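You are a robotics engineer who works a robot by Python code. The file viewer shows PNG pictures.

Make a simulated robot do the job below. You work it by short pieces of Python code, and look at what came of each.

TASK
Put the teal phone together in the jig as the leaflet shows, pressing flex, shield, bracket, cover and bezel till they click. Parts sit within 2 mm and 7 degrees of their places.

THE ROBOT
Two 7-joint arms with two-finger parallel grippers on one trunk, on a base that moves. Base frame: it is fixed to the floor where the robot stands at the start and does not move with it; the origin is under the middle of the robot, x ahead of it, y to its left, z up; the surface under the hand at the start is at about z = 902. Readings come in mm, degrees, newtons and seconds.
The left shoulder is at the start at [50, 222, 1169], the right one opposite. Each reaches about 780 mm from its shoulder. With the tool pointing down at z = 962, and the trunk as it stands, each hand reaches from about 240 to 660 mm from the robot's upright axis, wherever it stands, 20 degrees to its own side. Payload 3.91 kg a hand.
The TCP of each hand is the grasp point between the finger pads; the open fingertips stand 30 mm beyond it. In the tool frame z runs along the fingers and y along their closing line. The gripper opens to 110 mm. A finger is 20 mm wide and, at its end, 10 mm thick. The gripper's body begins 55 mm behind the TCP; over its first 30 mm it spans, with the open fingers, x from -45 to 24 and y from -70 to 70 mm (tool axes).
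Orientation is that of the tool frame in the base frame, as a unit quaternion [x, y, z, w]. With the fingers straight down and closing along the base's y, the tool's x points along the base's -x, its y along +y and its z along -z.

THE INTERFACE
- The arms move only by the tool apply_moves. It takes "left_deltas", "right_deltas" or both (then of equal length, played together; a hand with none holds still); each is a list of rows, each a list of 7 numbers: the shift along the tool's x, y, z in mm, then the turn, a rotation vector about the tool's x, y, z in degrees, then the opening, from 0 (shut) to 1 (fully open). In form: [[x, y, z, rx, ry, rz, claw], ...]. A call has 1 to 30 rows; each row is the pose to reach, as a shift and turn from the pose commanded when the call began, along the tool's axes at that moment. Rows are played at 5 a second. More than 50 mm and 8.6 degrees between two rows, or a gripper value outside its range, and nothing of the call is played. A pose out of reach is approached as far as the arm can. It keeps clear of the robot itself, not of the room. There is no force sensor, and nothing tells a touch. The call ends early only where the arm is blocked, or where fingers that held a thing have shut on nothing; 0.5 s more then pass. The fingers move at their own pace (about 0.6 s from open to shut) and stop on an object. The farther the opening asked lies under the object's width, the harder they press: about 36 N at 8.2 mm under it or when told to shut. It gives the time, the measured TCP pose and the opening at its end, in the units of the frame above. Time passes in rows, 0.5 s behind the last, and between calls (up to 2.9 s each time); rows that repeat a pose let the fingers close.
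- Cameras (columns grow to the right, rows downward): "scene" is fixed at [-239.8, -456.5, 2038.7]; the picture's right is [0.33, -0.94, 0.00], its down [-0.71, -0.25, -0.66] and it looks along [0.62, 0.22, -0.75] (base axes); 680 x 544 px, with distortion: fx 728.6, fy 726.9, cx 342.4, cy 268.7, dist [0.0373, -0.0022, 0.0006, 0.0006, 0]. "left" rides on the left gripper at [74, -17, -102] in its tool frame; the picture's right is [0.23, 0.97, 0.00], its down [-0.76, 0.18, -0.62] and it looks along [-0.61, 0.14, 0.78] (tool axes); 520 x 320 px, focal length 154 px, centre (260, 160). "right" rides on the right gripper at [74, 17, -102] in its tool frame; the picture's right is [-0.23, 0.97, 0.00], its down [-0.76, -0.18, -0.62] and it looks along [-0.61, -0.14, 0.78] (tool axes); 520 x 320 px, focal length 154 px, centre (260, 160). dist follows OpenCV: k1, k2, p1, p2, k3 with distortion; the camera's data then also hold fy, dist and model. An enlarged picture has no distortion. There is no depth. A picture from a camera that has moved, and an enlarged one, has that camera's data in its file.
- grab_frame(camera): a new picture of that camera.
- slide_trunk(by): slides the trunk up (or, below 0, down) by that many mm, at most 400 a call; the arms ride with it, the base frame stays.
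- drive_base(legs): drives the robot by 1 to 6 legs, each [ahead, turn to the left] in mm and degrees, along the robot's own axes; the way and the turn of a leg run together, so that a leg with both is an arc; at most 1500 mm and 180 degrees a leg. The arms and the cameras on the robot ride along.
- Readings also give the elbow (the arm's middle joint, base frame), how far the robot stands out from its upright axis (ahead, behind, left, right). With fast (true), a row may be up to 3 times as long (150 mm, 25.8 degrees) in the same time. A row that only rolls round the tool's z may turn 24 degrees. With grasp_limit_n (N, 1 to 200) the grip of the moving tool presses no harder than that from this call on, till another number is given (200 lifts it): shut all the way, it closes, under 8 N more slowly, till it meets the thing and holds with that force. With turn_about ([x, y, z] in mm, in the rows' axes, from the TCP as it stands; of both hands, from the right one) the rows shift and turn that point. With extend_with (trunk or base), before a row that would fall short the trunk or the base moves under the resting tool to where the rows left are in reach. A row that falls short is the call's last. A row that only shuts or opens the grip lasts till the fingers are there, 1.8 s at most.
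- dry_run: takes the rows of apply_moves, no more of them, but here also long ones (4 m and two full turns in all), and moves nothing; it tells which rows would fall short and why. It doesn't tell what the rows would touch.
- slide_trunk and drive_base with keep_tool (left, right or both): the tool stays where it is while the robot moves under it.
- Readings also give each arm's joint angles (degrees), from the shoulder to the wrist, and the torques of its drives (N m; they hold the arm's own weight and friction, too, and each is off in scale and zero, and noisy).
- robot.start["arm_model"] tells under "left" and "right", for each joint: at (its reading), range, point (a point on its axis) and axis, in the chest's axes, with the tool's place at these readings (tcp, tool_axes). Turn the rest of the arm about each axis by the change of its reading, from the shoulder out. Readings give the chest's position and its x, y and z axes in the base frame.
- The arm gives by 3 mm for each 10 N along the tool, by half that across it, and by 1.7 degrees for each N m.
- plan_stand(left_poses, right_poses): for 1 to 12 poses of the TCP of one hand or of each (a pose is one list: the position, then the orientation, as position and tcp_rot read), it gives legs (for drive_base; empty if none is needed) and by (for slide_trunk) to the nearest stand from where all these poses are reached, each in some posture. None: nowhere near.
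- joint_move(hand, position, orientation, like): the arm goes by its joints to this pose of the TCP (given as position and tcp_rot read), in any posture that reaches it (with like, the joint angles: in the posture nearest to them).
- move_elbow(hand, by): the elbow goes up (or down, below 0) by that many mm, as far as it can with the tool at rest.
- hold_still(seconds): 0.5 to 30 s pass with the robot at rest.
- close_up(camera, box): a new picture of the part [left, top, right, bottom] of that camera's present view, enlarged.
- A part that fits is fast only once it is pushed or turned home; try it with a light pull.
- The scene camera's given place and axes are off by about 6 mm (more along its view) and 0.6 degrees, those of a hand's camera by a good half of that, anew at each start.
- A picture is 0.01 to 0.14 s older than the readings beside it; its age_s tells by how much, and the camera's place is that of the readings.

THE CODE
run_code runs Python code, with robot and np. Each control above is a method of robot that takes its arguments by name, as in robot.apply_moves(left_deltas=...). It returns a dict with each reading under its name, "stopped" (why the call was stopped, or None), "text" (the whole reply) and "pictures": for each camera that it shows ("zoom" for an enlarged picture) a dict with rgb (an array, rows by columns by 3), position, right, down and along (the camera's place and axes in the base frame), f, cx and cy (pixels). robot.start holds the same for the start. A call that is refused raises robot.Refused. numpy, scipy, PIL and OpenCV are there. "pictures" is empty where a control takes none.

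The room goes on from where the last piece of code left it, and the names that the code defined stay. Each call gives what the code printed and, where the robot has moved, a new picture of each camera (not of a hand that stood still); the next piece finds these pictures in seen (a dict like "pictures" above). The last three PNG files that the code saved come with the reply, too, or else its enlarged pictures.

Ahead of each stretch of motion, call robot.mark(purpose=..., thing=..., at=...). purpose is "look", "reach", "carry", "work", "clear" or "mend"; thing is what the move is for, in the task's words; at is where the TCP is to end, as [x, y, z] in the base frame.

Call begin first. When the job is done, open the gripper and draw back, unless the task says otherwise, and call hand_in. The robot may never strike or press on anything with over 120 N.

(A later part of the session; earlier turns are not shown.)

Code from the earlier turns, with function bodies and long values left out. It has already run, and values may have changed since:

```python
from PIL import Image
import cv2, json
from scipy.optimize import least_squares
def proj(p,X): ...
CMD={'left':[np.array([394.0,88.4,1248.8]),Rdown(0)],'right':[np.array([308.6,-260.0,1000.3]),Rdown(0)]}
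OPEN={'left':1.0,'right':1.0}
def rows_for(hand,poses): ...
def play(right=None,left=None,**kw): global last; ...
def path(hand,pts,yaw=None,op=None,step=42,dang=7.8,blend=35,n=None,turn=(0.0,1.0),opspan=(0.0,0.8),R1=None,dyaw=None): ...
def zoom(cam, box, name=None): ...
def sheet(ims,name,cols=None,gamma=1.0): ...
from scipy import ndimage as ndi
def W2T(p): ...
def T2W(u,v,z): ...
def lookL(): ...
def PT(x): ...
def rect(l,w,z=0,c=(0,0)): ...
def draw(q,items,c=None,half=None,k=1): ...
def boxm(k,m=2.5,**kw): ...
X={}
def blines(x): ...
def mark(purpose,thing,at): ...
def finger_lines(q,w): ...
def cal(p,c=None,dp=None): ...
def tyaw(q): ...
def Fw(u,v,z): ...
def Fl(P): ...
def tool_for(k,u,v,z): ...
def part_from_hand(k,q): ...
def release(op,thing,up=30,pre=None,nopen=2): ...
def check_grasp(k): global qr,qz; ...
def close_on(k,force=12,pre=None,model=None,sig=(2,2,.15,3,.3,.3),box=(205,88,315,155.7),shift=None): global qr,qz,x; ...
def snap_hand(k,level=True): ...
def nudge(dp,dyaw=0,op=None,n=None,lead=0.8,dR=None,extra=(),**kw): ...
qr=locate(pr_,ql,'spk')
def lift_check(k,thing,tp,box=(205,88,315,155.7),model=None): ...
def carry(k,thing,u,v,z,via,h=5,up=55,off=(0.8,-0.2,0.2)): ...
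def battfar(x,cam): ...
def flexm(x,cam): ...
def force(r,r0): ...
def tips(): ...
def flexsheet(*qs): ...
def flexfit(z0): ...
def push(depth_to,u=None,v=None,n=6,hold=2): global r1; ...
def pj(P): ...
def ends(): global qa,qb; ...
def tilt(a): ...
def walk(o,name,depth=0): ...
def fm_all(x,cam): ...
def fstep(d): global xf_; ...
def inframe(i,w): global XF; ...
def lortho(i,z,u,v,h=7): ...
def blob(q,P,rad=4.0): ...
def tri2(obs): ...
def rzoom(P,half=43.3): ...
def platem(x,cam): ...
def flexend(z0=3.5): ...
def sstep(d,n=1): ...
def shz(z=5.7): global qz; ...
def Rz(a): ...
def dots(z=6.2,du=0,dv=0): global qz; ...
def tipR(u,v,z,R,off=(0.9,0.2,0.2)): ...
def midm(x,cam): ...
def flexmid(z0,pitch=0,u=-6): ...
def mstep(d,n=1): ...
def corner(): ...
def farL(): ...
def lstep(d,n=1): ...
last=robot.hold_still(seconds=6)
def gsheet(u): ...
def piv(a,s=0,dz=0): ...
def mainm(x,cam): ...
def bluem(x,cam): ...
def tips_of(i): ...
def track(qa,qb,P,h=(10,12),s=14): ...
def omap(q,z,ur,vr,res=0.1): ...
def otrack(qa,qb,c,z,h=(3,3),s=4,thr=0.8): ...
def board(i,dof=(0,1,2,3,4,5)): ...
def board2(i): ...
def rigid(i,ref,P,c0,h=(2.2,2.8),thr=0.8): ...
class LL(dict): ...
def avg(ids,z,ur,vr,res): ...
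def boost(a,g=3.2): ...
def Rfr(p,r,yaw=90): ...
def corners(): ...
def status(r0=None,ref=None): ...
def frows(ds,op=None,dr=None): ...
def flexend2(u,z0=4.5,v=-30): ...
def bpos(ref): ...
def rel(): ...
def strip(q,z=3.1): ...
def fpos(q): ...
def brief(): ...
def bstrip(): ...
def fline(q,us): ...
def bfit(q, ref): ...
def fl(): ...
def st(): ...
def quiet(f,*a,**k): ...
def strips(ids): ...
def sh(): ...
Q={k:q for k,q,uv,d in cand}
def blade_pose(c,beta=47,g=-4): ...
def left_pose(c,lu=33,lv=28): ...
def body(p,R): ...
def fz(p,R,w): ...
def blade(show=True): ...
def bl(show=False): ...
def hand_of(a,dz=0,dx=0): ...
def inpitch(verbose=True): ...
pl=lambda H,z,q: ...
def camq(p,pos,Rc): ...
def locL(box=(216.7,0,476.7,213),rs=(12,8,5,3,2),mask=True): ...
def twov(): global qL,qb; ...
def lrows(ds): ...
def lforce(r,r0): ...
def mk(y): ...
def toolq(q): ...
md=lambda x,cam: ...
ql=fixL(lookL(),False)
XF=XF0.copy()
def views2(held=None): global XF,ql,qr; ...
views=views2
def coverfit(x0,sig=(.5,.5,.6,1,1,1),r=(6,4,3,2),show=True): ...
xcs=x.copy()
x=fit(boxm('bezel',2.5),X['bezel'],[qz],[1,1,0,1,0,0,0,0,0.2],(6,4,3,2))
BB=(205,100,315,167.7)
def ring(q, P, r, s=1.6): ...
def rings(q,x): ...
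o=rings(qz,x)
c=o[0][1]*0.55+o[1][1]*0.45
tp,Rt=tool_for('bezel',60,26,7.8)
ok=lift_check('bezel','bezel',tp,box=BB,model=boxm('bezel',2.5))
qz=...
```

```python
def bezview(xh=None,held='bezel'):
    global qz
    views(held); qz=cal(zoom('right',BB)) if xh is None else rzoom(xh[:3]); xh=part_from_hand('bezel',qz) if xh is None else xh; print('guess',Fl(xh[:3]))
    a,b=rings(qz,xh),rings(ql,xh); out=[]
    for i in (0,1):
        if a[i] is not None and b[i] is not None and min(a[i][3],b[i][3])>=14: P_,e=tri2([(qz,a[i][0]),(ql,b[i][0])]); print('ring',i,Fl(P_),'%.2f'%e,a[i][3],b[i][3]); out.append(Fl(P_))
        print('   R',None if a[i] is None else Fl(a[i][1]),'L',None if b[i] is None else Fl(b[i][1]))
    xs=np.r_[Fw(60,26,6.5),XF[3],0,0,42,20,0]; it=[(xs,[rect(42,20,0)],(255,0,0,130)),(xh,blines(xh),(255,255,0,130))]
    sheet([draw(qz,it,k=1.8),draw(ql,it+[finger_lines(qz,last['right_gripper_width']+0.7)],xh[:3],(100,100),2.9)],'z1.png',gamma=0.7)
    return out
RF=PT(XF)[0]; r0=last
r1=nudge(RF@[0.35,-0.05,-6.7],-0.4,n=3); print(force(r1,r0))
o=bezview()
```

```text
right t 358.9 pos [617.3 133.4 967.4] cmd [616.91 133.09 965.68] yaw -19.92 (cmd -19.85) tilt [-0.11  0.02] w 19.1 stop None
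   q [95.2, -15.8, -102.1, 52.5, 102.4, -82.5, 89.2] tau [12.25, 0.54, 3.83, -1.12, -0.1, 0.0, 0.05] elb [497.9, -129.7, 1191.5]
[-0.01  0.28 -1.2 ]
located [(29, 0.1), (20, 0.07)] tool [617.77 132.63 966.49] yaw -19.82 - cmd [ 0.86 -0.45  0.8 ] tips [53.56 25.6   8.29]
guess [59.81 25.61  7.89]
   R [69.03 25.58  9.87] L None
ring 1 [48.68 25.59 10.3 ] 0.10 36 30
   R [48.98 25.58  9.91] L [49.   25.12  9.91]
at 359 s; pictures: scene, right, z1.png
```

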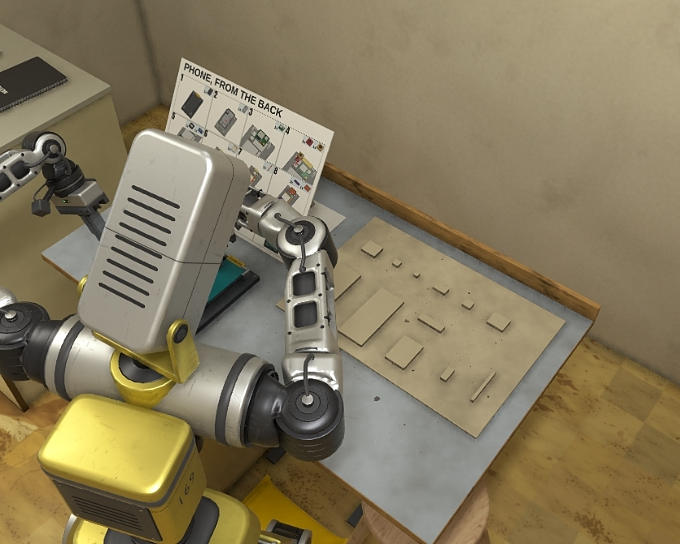

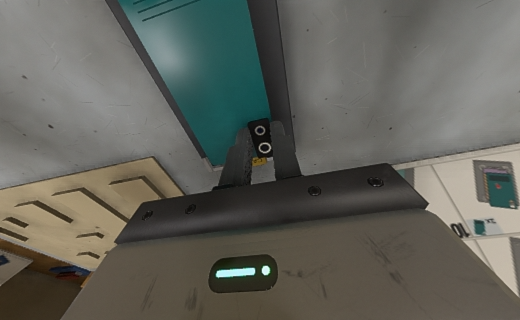

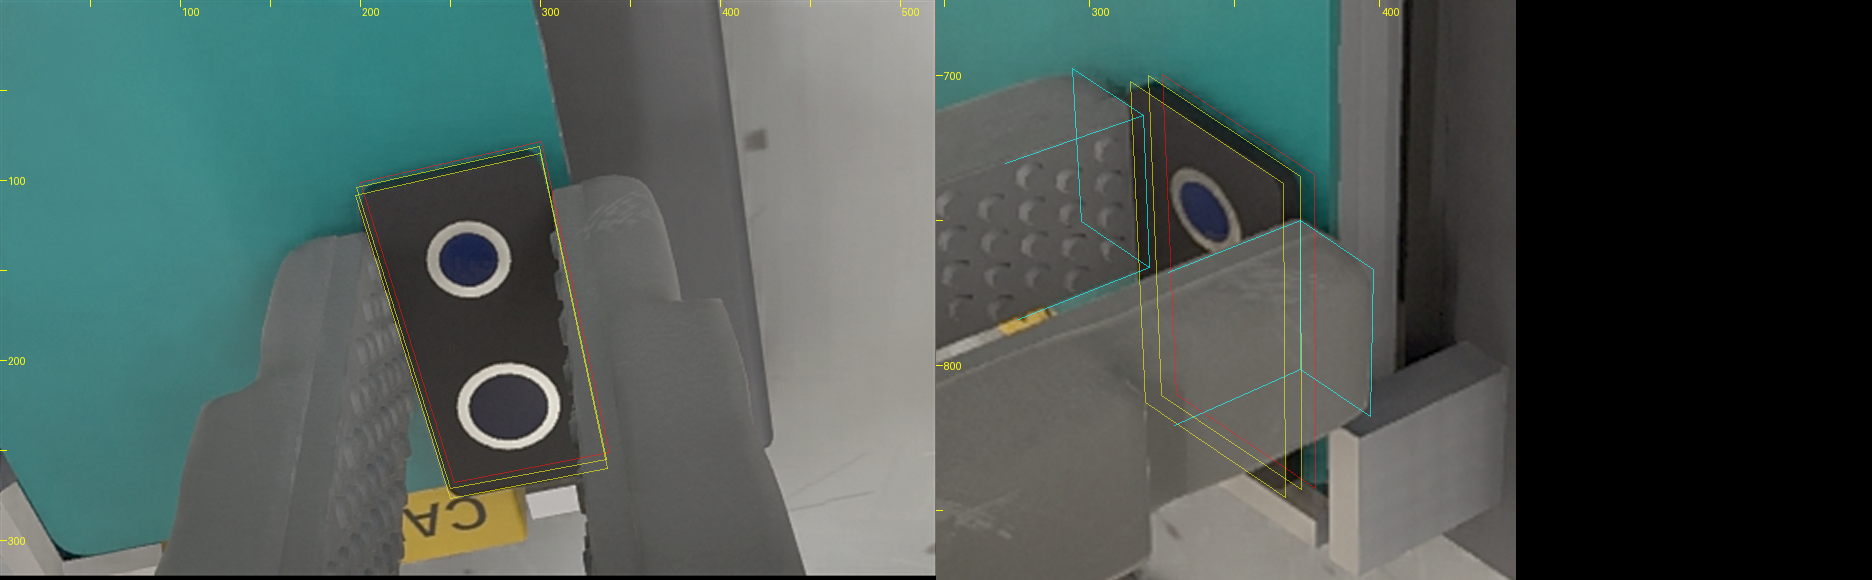

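```python
release(25.5,'bezel',up=8,pre=RF@[0.1,0.35,-0.5],nopen=3)
xb=np.r_[Fw(60,26,7.8),XF[3],0,0,42,20,2]
o=bezview(xb,None); Q['bez_float']=(qr,ql,qz); ob_float=o
```

```text
right t 360.8 pos [616.6 133.3 974.2] cmd [617.12 133.38 973.18] yaw -19.92 (cmd -19.85) tilt [-0.11  0.02] w 25.1 stop None
   q [95.9, -15.6, -101.4, 52.7, 102.6, -83.2, 89.3] tau [12.94, 1.38, 4.33, -0.93, 0.01, -0.03, -0.01] elb [496.3, -128.7, 1194.2]
located [(30, 0.12), (18, 0.04)] tool [617.7  132.65 972.95] yaw -19.86 - cmd [ 0.58 -0.73 -0.23] tips [53.52 25.6  14.75]
guess [60.  26.   7.8]
   R [68.02 26.    9.8 ] L None
ring 1 [47.65 26.14 10.21] 0.13 36 36
   R [47.97 26.14  9.8 ] L [47.97 25.64  9.8 ]
at 361 s; pictures: scene, right, z1.png
```

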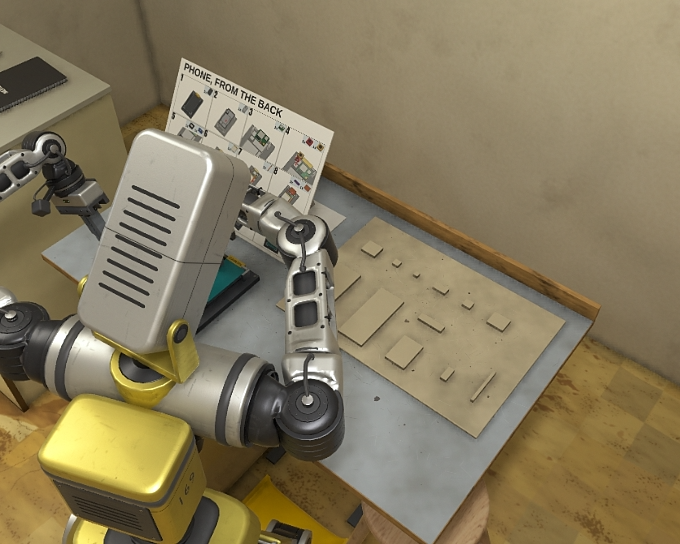

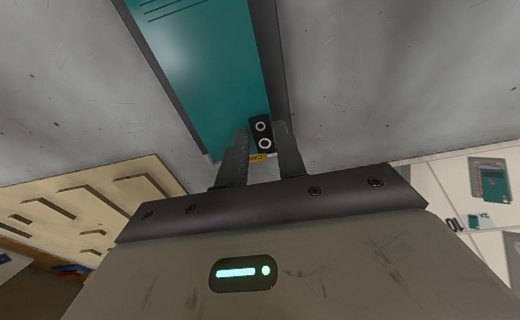

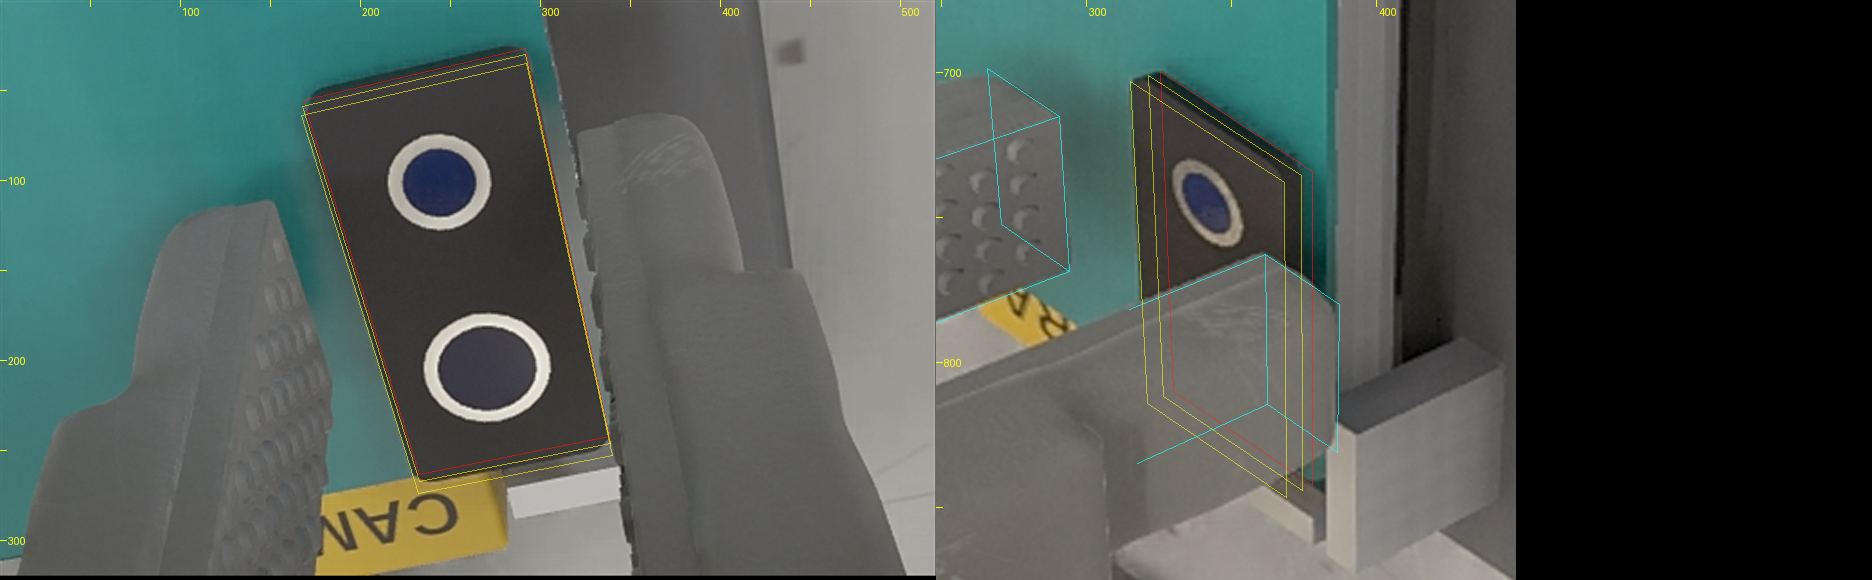

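```python
mark('work','bezel',tipR(58.8,26,8.8,CMD['right'][1],off=(0,0,0)))
r0=play(right=frows([(1.8,0.1,0),(4.3,0.3,0),(5.3,0.4,-0.4),(5.3,0.4,-1.6)],op=0),grasp_limit_n=200)
views(); print(otrack(Q['bez_float'][1],ql,(39,26),10,h=(3,10),s=3,thr=0.6))
qz=rzoom(Fw(59,26,10)); sheet([draw(qz,[],k=1.8),draw(ql,[finger_lines(qz,0.0)],Fw(59,26,10),(100,100),2.9)],'z1.png',gamma=0.7)
```

```text
right t 362.0 pos [621.9 132.6 972. ] cmd [622.25 131.99 971.58] yaw -19.92 (cmd -19.85) tilt [-0.11  0.02] w 0.0 stop None
   q [95.4, -16.0, -101.5, 50.9, 102.4, -83.4, 87.9] tau [12.36, 1.44, 3.98, -0.68, -0.08, 0.08, 0.07] elb [499.5, -126.1, 1190.1]
located [(48, 0.09), (18, 0.07)] tool [623.45 131.76 971.82] yaw -19.85 - cmd [ 1.2  -0.23  0.23] tips [59.23 26.67 13.62]
[0.01 0.02]
at 362 s; pictures: scene, right, z1.png
```

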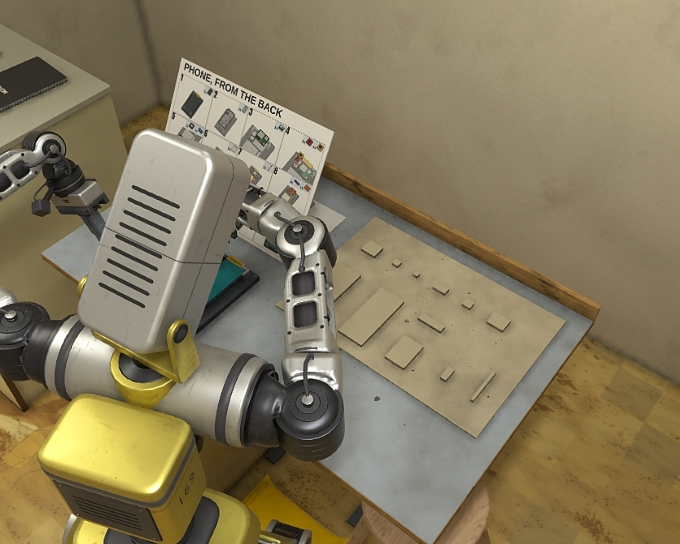

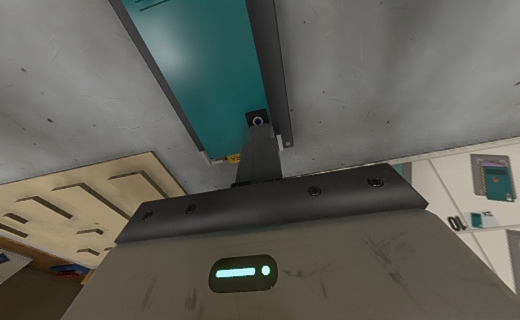

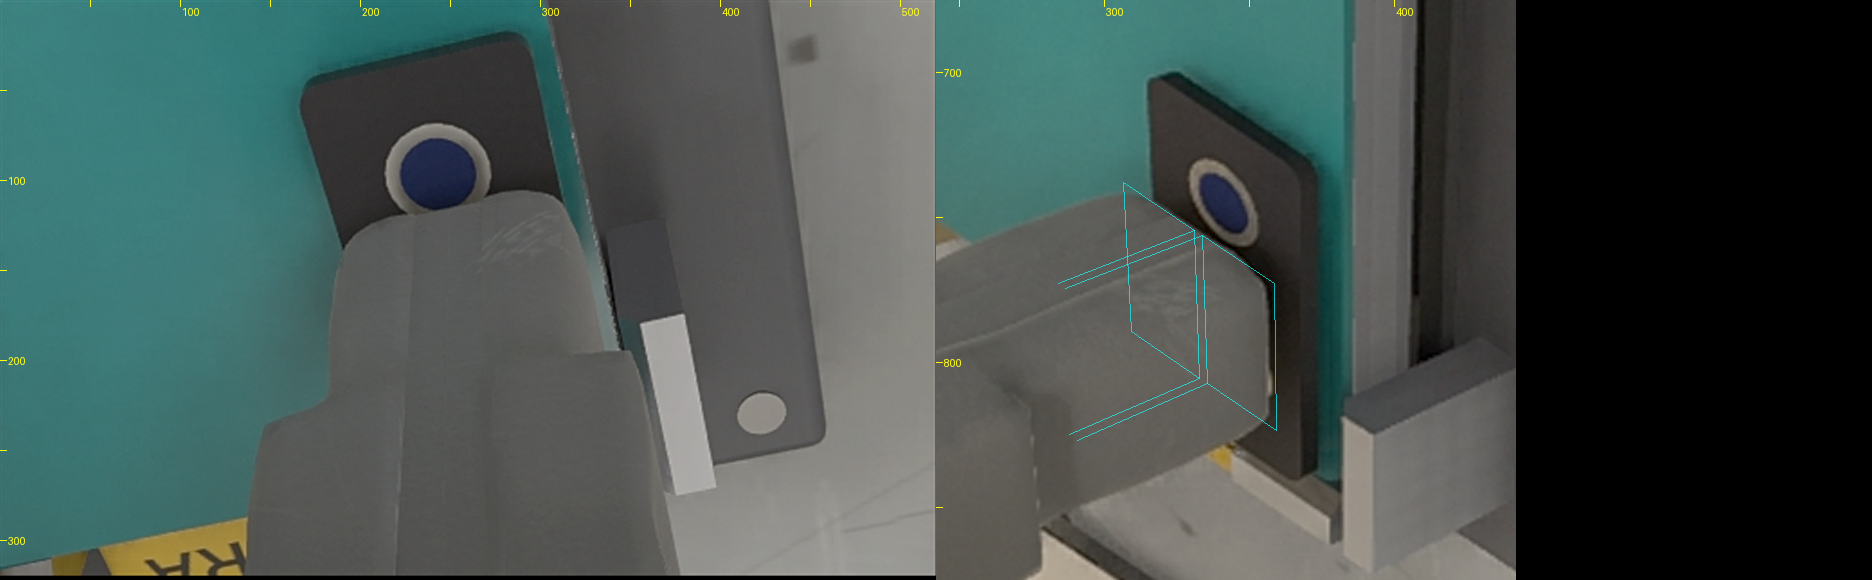

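```python
Q['bez_hov']=(qr,ql,qz)
r1=play(right=frows([(-0.2,-0.5,-2.0),(-0.2,-0.7,-3.8),(0.1,-0.7,-5.8),(0.5,-0.7,-8.0),(0.9,-0.7,-10.5)]))
print(force(r1,r0))
o=bezview(np.r_[Fw(59,26,6.8),XF[3],0,0,42,20,2],None)
print(otrack(Q['bez_float'][1],ql,(39,26),10,h=(3,10),s=3,thr=0.6))
```

```text
right t 363.1 pos [622.  131.3 967.1] cmd [622.86 131.03 961.08] yaw -19.81 (cmd -19.85) tilt [0.15 0.21] w 0.0 stop None
   q [94.8, -15.7, -101.6, 51.3, 101.8, -82.7, 88.1] tau [7.26, 1.14, 1.42, -0.05, -0.13, -0.17, 0.01] elb [498.4, -127.1, 1186.7]
[ -0.31  -0.44 -11.81]
located [(47, 0.07), (14, 0.07)] tool [622.88 130.9  967.12] yaw -19.89 - cmd [ 0.02 -0.13  6.04] tips [59.03 25.79  8.92]
guess [59.  26.   6.8]
   R None L None
ring 1 [47.94 25.72  8.68] 0.09 21 21
   R [47.98 25.78  8.8 ] L [47.7  25.84  8.8 ]
[-1.38  1.49]
at 363 s; pictures: scene, right, z1.png
```

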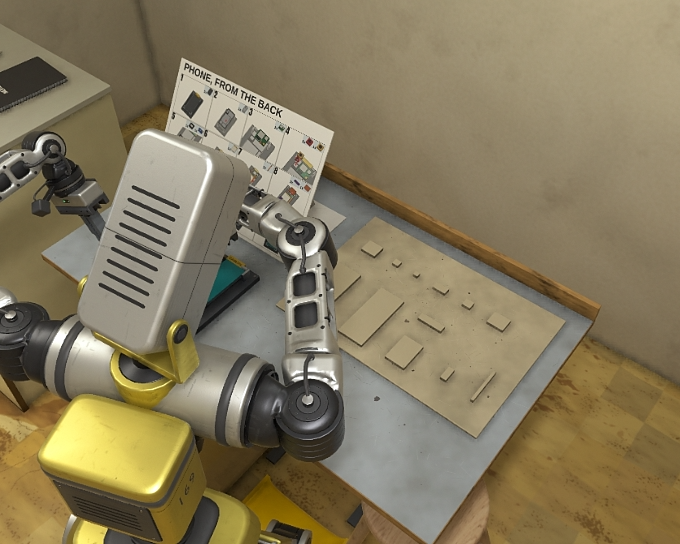

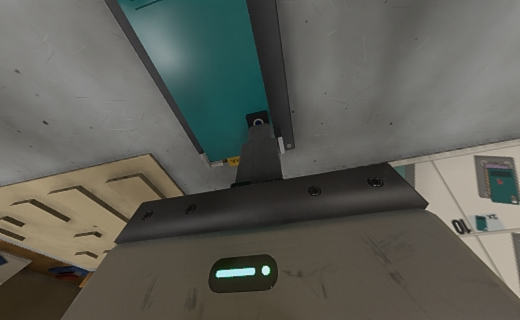

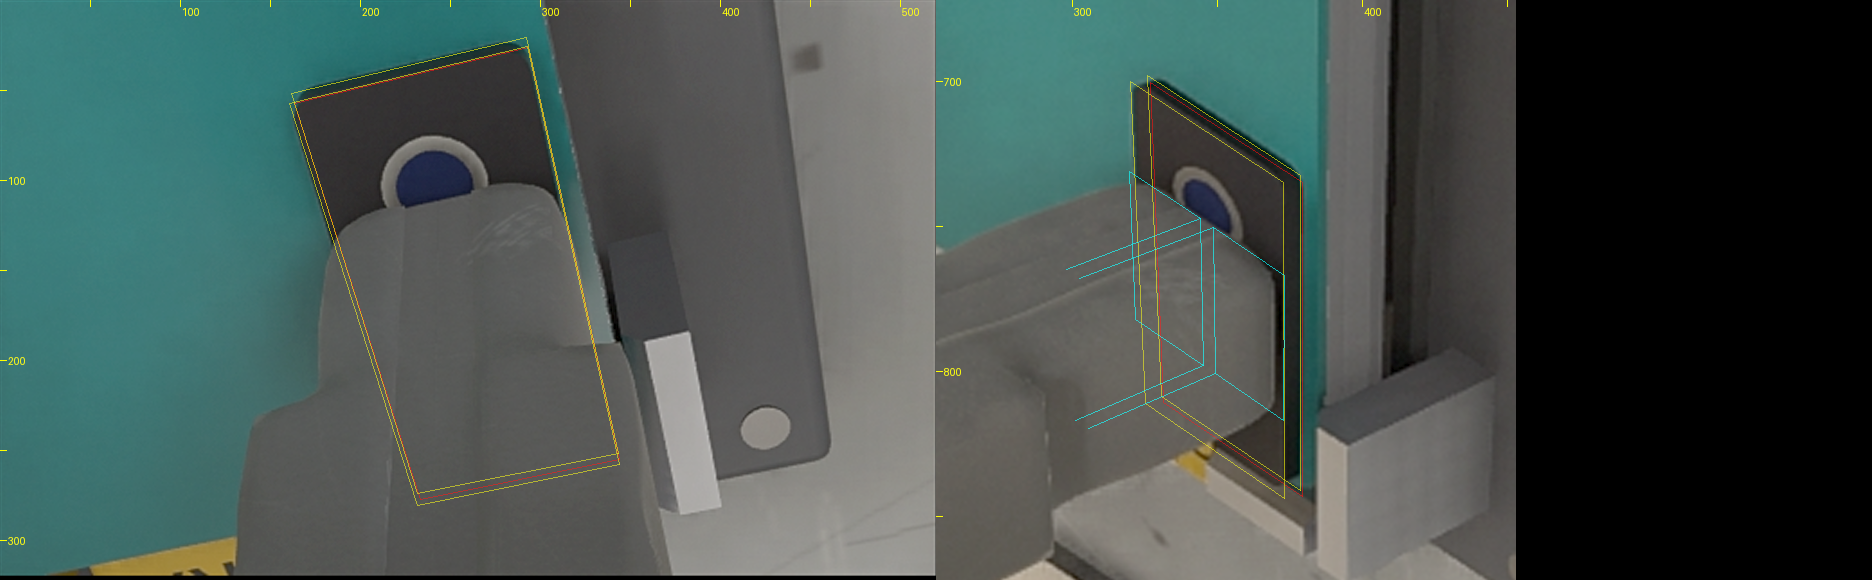

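```python
p,R=CMD['right']; mark('clear','bezel',p+RF@[-6,0,55])
play(right=[(p+RF@[-0.8,0,5],R,0),(p+RF@[-1.2,0,14],R,0),(p+RF@[-3,0,34],R,0.2),(p+RF@[-6,0,55],R,0.55)])
o=bezview(np.r_[Fw(59,26,7.0),XF[3],0,0,42,20,2],None)
x=coverfit(xcs,sig=(.5,.5,1,1,1,1))
cl=Fl(ql['position'])
for nm,ref,c,h,z in (('cover','cov_float',(-55,28),(8,5),7),('cover','cov_float',(-55,-28),(8,5),7),('bezel','bez_hov',(39,26),(3,10),10),('bezel far','bez_hov',(79,35),(3,3),10)):
    d=otrack(Q[ref][1],ql,c,z,h=h,s=3,thr=0.6); k=(np.array(c)-cl[:2])/(cl[2]-z)
    print(nm,c,d,'height change from floating %.2f'%(d@k/(k@k)))
```

```text
right t 364.3 pos [ 617.6  132.4 1017.9] cmd [ 617.2   133.03 1016.08] yaw -19.81 (cmd -19.85) tilt [-0.13 -0.09] w 60.6 stop None
   q [100.7, -15.6, -99.4, 51.9, 105.8, -86.9, 88.5] tau [12.38, 1.18, 4.14, -1.46, 0.0, -0.04, -0.04] elb [496.8, -127.0, 1217.8]
located [(39, 0.16), (18, 0.04)] tool [ 618.48  132.11 1016.91] yaw -19.90 - cmd [ 1.28 -0.93  0.83] tips [54.4  25.39 58.71]
guess [59. 26.  7.]
ring 0 [67.92 25.55  8.95] 0.16 36 36
   R [68.04 25.64  9.  ] L [67.67 25.58  9.  ]
ring 1 [47.96 25.71  8.92] 0.14 36 36
   R [48.06 25.79  9.  ] L [47.72 25.76  9.  ]
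 fit [558.63 126.   933.78 -19.54  -0.3    0.07 162.    76.     0.8 ] sd [0.03 0.06 0.05 0.05 0.04 0.04 0.   0.   0.  ] n/med [(46, 0.17), (86, 0.13)]
   cover [ 0.07 -0.3   5.58] yaw -0.09 tilt [-0.3   0.07]
cover (-55, 28) [-0.59  1.24] height change from floating -1.09
cover (-55, -28) [-0.57  1.76] height change from floating -1.19
bezel (39, 26) [-1.09  1.1 ] height change from floating -0.96
bezel far (79, 35) [-0.07  0.09] height change from floating -0.06
at 364 s; pictures: scene, right, z1.png, a.png
```

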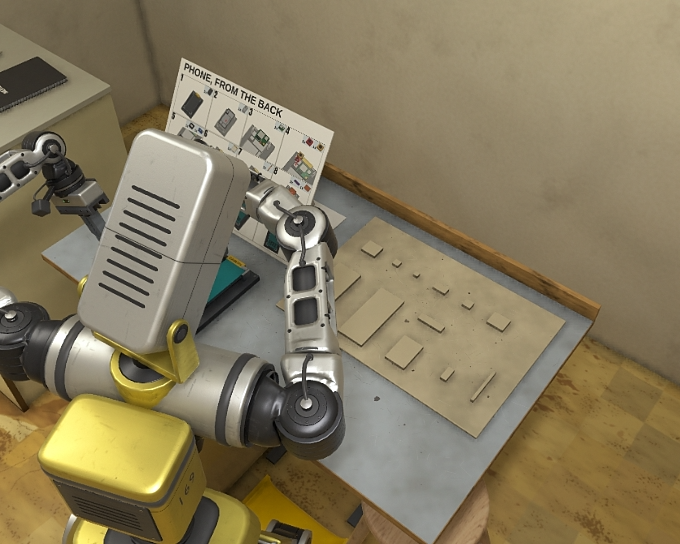

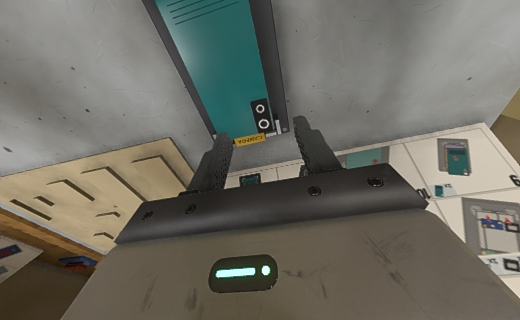

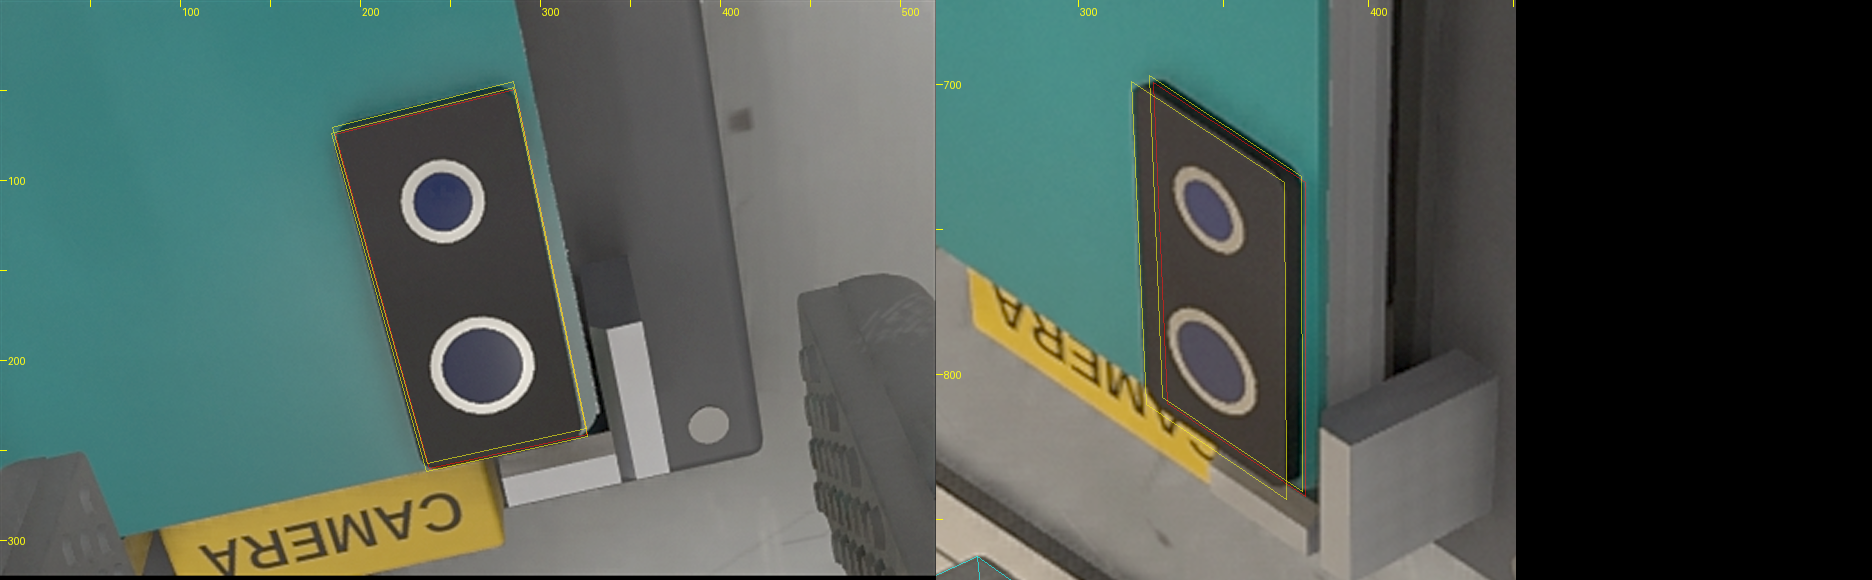

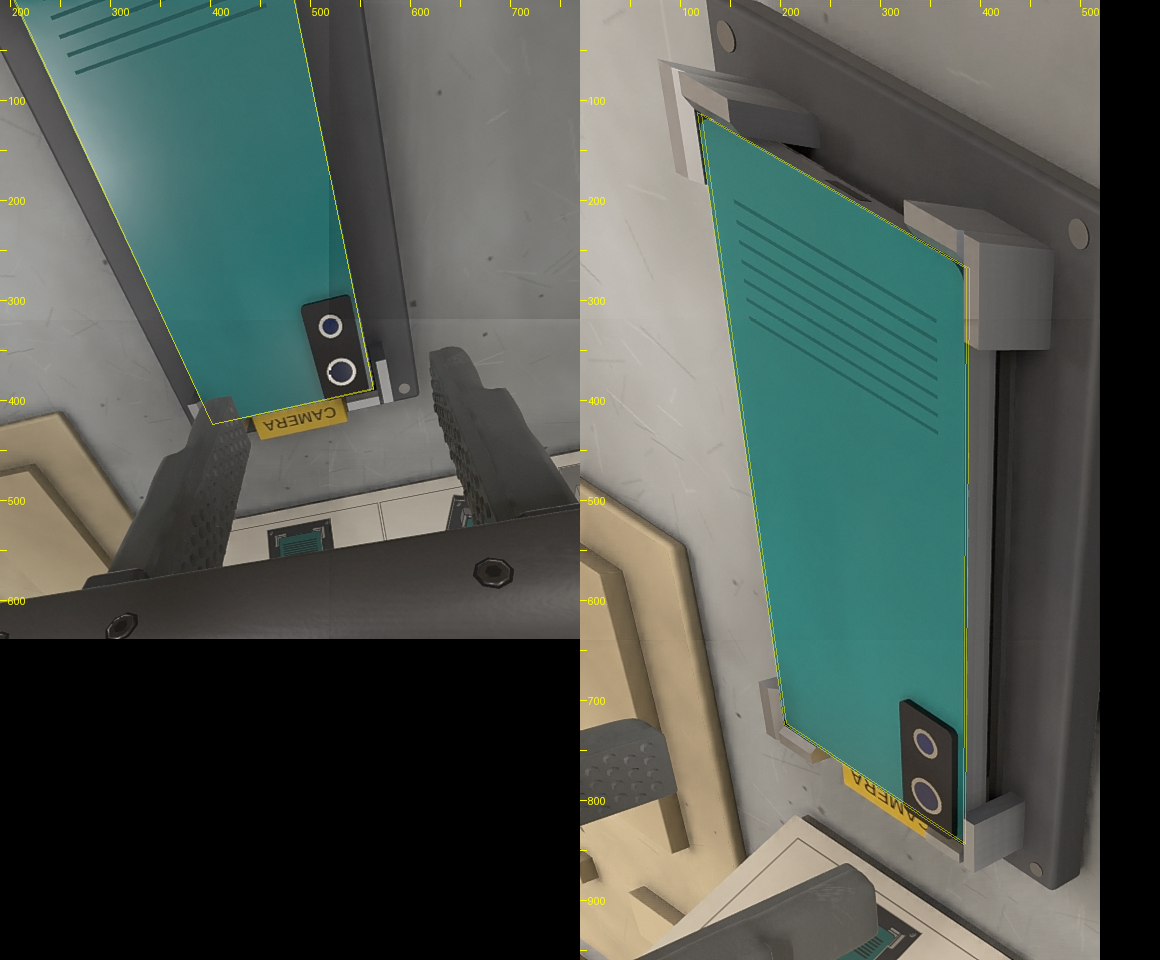

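```python
src=np.float32([[130.5,176.5],[344,58.5],[397.5,129],[217.5,252.5]]); dst=np.float32([[81,-38],[-81,-38],[-81,38],[81,38]])
H=cv2.getPerspectiveTransform(src,dst); print('leaflet lenses',cv2.perspectiveTransform(np.float32([[[222.7,229.3],[249.3,211.7]]]),H)[0],'real',np.array(o)[:,:2]-Fl(x[:3])[:2])
pl,Rl=CMD['left']
for s in (-65,0,65): t=pl+Rl.apply([0,s,30]); print('left tip',t,Fl(t))
print(CMD['right'][0],W2T(CMD['right'][0]))
e=T2W(455,150,1075)
pr=path('right',[T2W(515,300,1050),e],op=100,blend=40)
print(len(pr),robot.dry_run(right_deltas=rows_for('right',pr))['text'])
```

```text
leaflet lenses [[68.04 25.78]
 [48.02 25.84]] real [[67.85 25.85]
 [47.89 26.01]]
left tip [ 550.47  271.23 1015.28] [-55.98 133.92  87.08]
left tip [561.71 329.06 987.81] [-64.63 192.19  59.61]
left tip [572.95 386.89 960.34] [-73.29 250.47  32.14]
[ 617.2   133.03 1016.08] [538.84 329.08]
8 every row is in reach
at 364 s; pictures: scene
```

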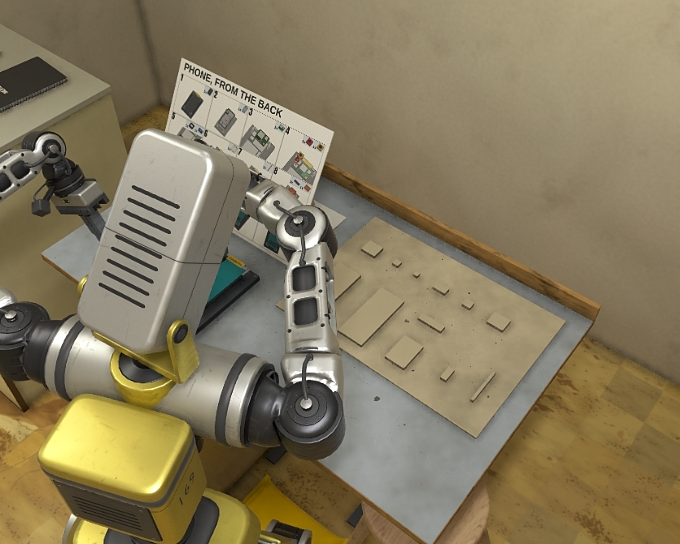

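```python
mark('clear','phone',e)
pr=path('right',[T2W(515,300,1050),e],op=110,blend=40); n=len(pr)
plft=[(pl,Rl,min(1.0,OPEN['left']+(i+1)/5)) for i in range(n)]
play(right=pr,left=plft)
qs=zoom('scene',[150,215,300,335]); Image.fromarray(qs['rgb']).save('a.png')
pz=zoom('right',[280,20,480,143]); Image.fromarray(pz['rgb']).resize((1040,640),Image.BICUBIC).save('b.png')
Image.fromarray(lookL()['rgb']).save('c.png')
```

```text
right t 366.3 pos [ 479.5   -7.7 1076.6] cmd [ 479.01   -8.4  1075.  ] yaw -19.70 (cmd -19.85) tilt [-0.02 -0.11] w 110.5 stop None
   q [112.3, 17.0, -92.1, 112.4, 111.5, -86.1, 116.4] tau [10.31, 0.52, 5.26, -1.74, 0.07, -0.09, 0.05] elb [494.0, -295.1, 1278.6]
left t 366.3 pos [ 562.9  341.5 1013.3] cmd [ 564.13  341.5  1015.  ] yaw -10.99 (cmd -11.00) tilt [ -4.88 -23.69] w 109.9 stop None
   q [86.2, 72.7, -82.1, 92.8, -66.1, 91.5, -172.4] tau [11.22, 0.48, 6.09, 0.15, 0.32, -0.02, 0.02] elb [298.9, 486.2, 1165.1]
at 366 s; pictures: scene, right, left, a.png, b.png, c.png
```

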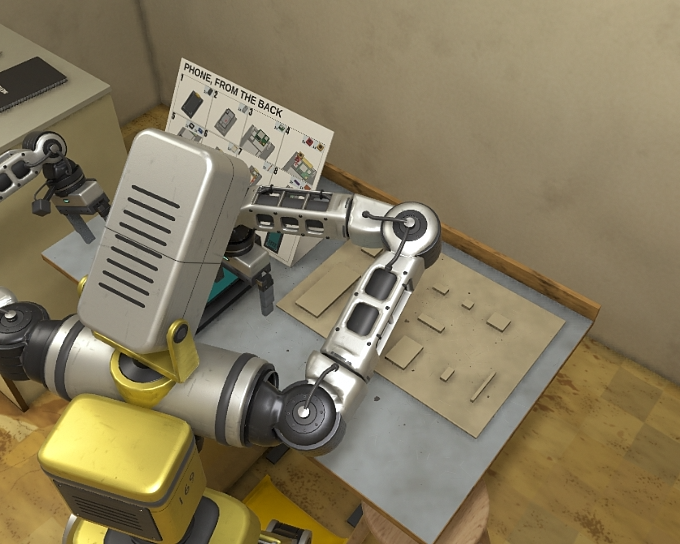

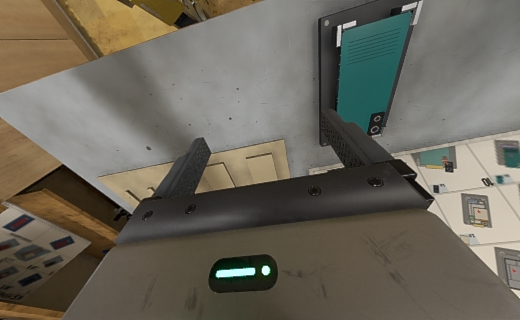

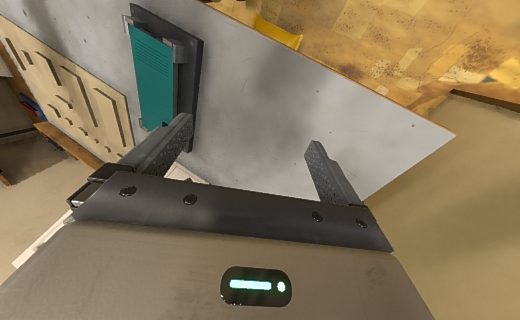

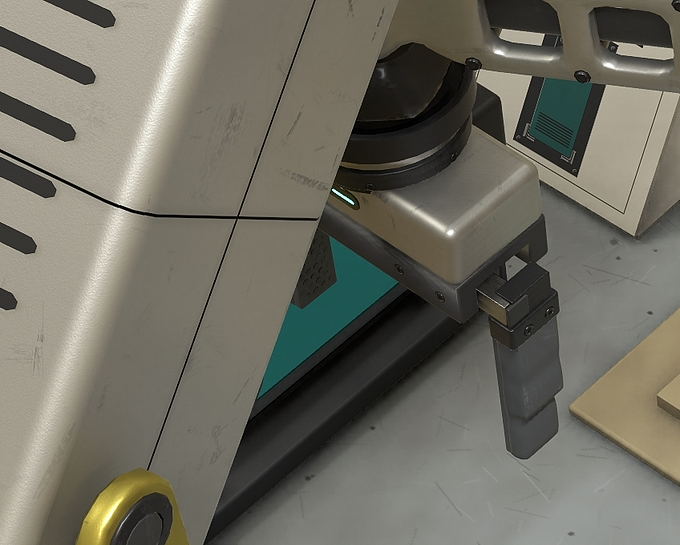

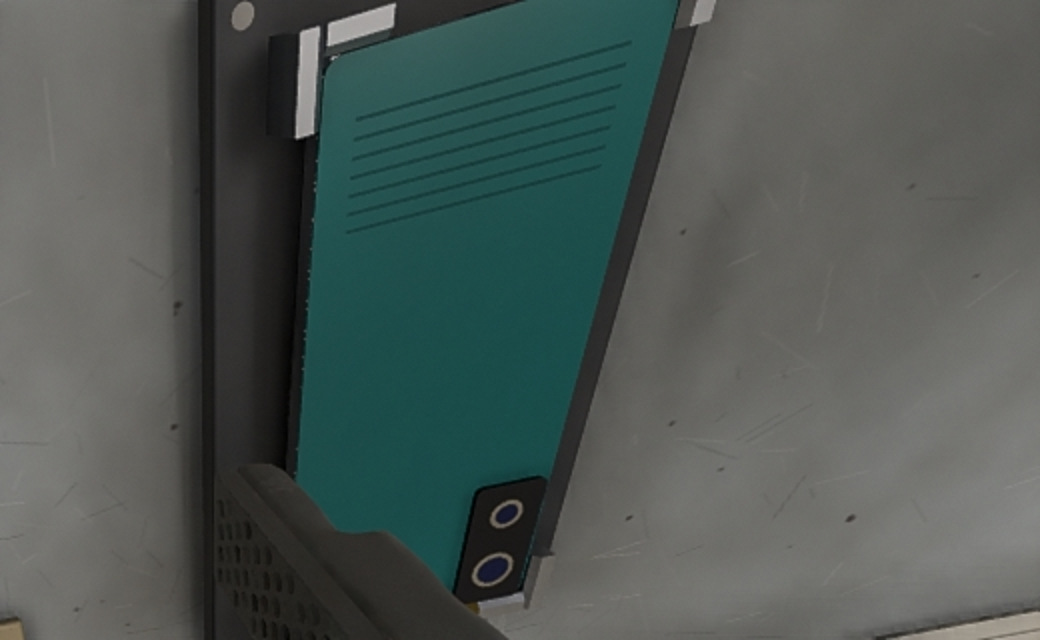

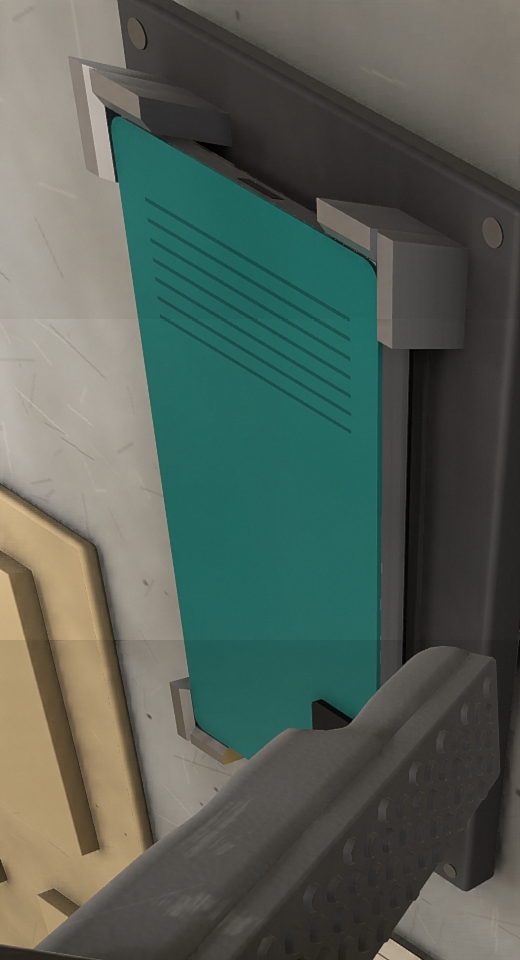

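Request:
hand_in()

```text
Handed in.
```

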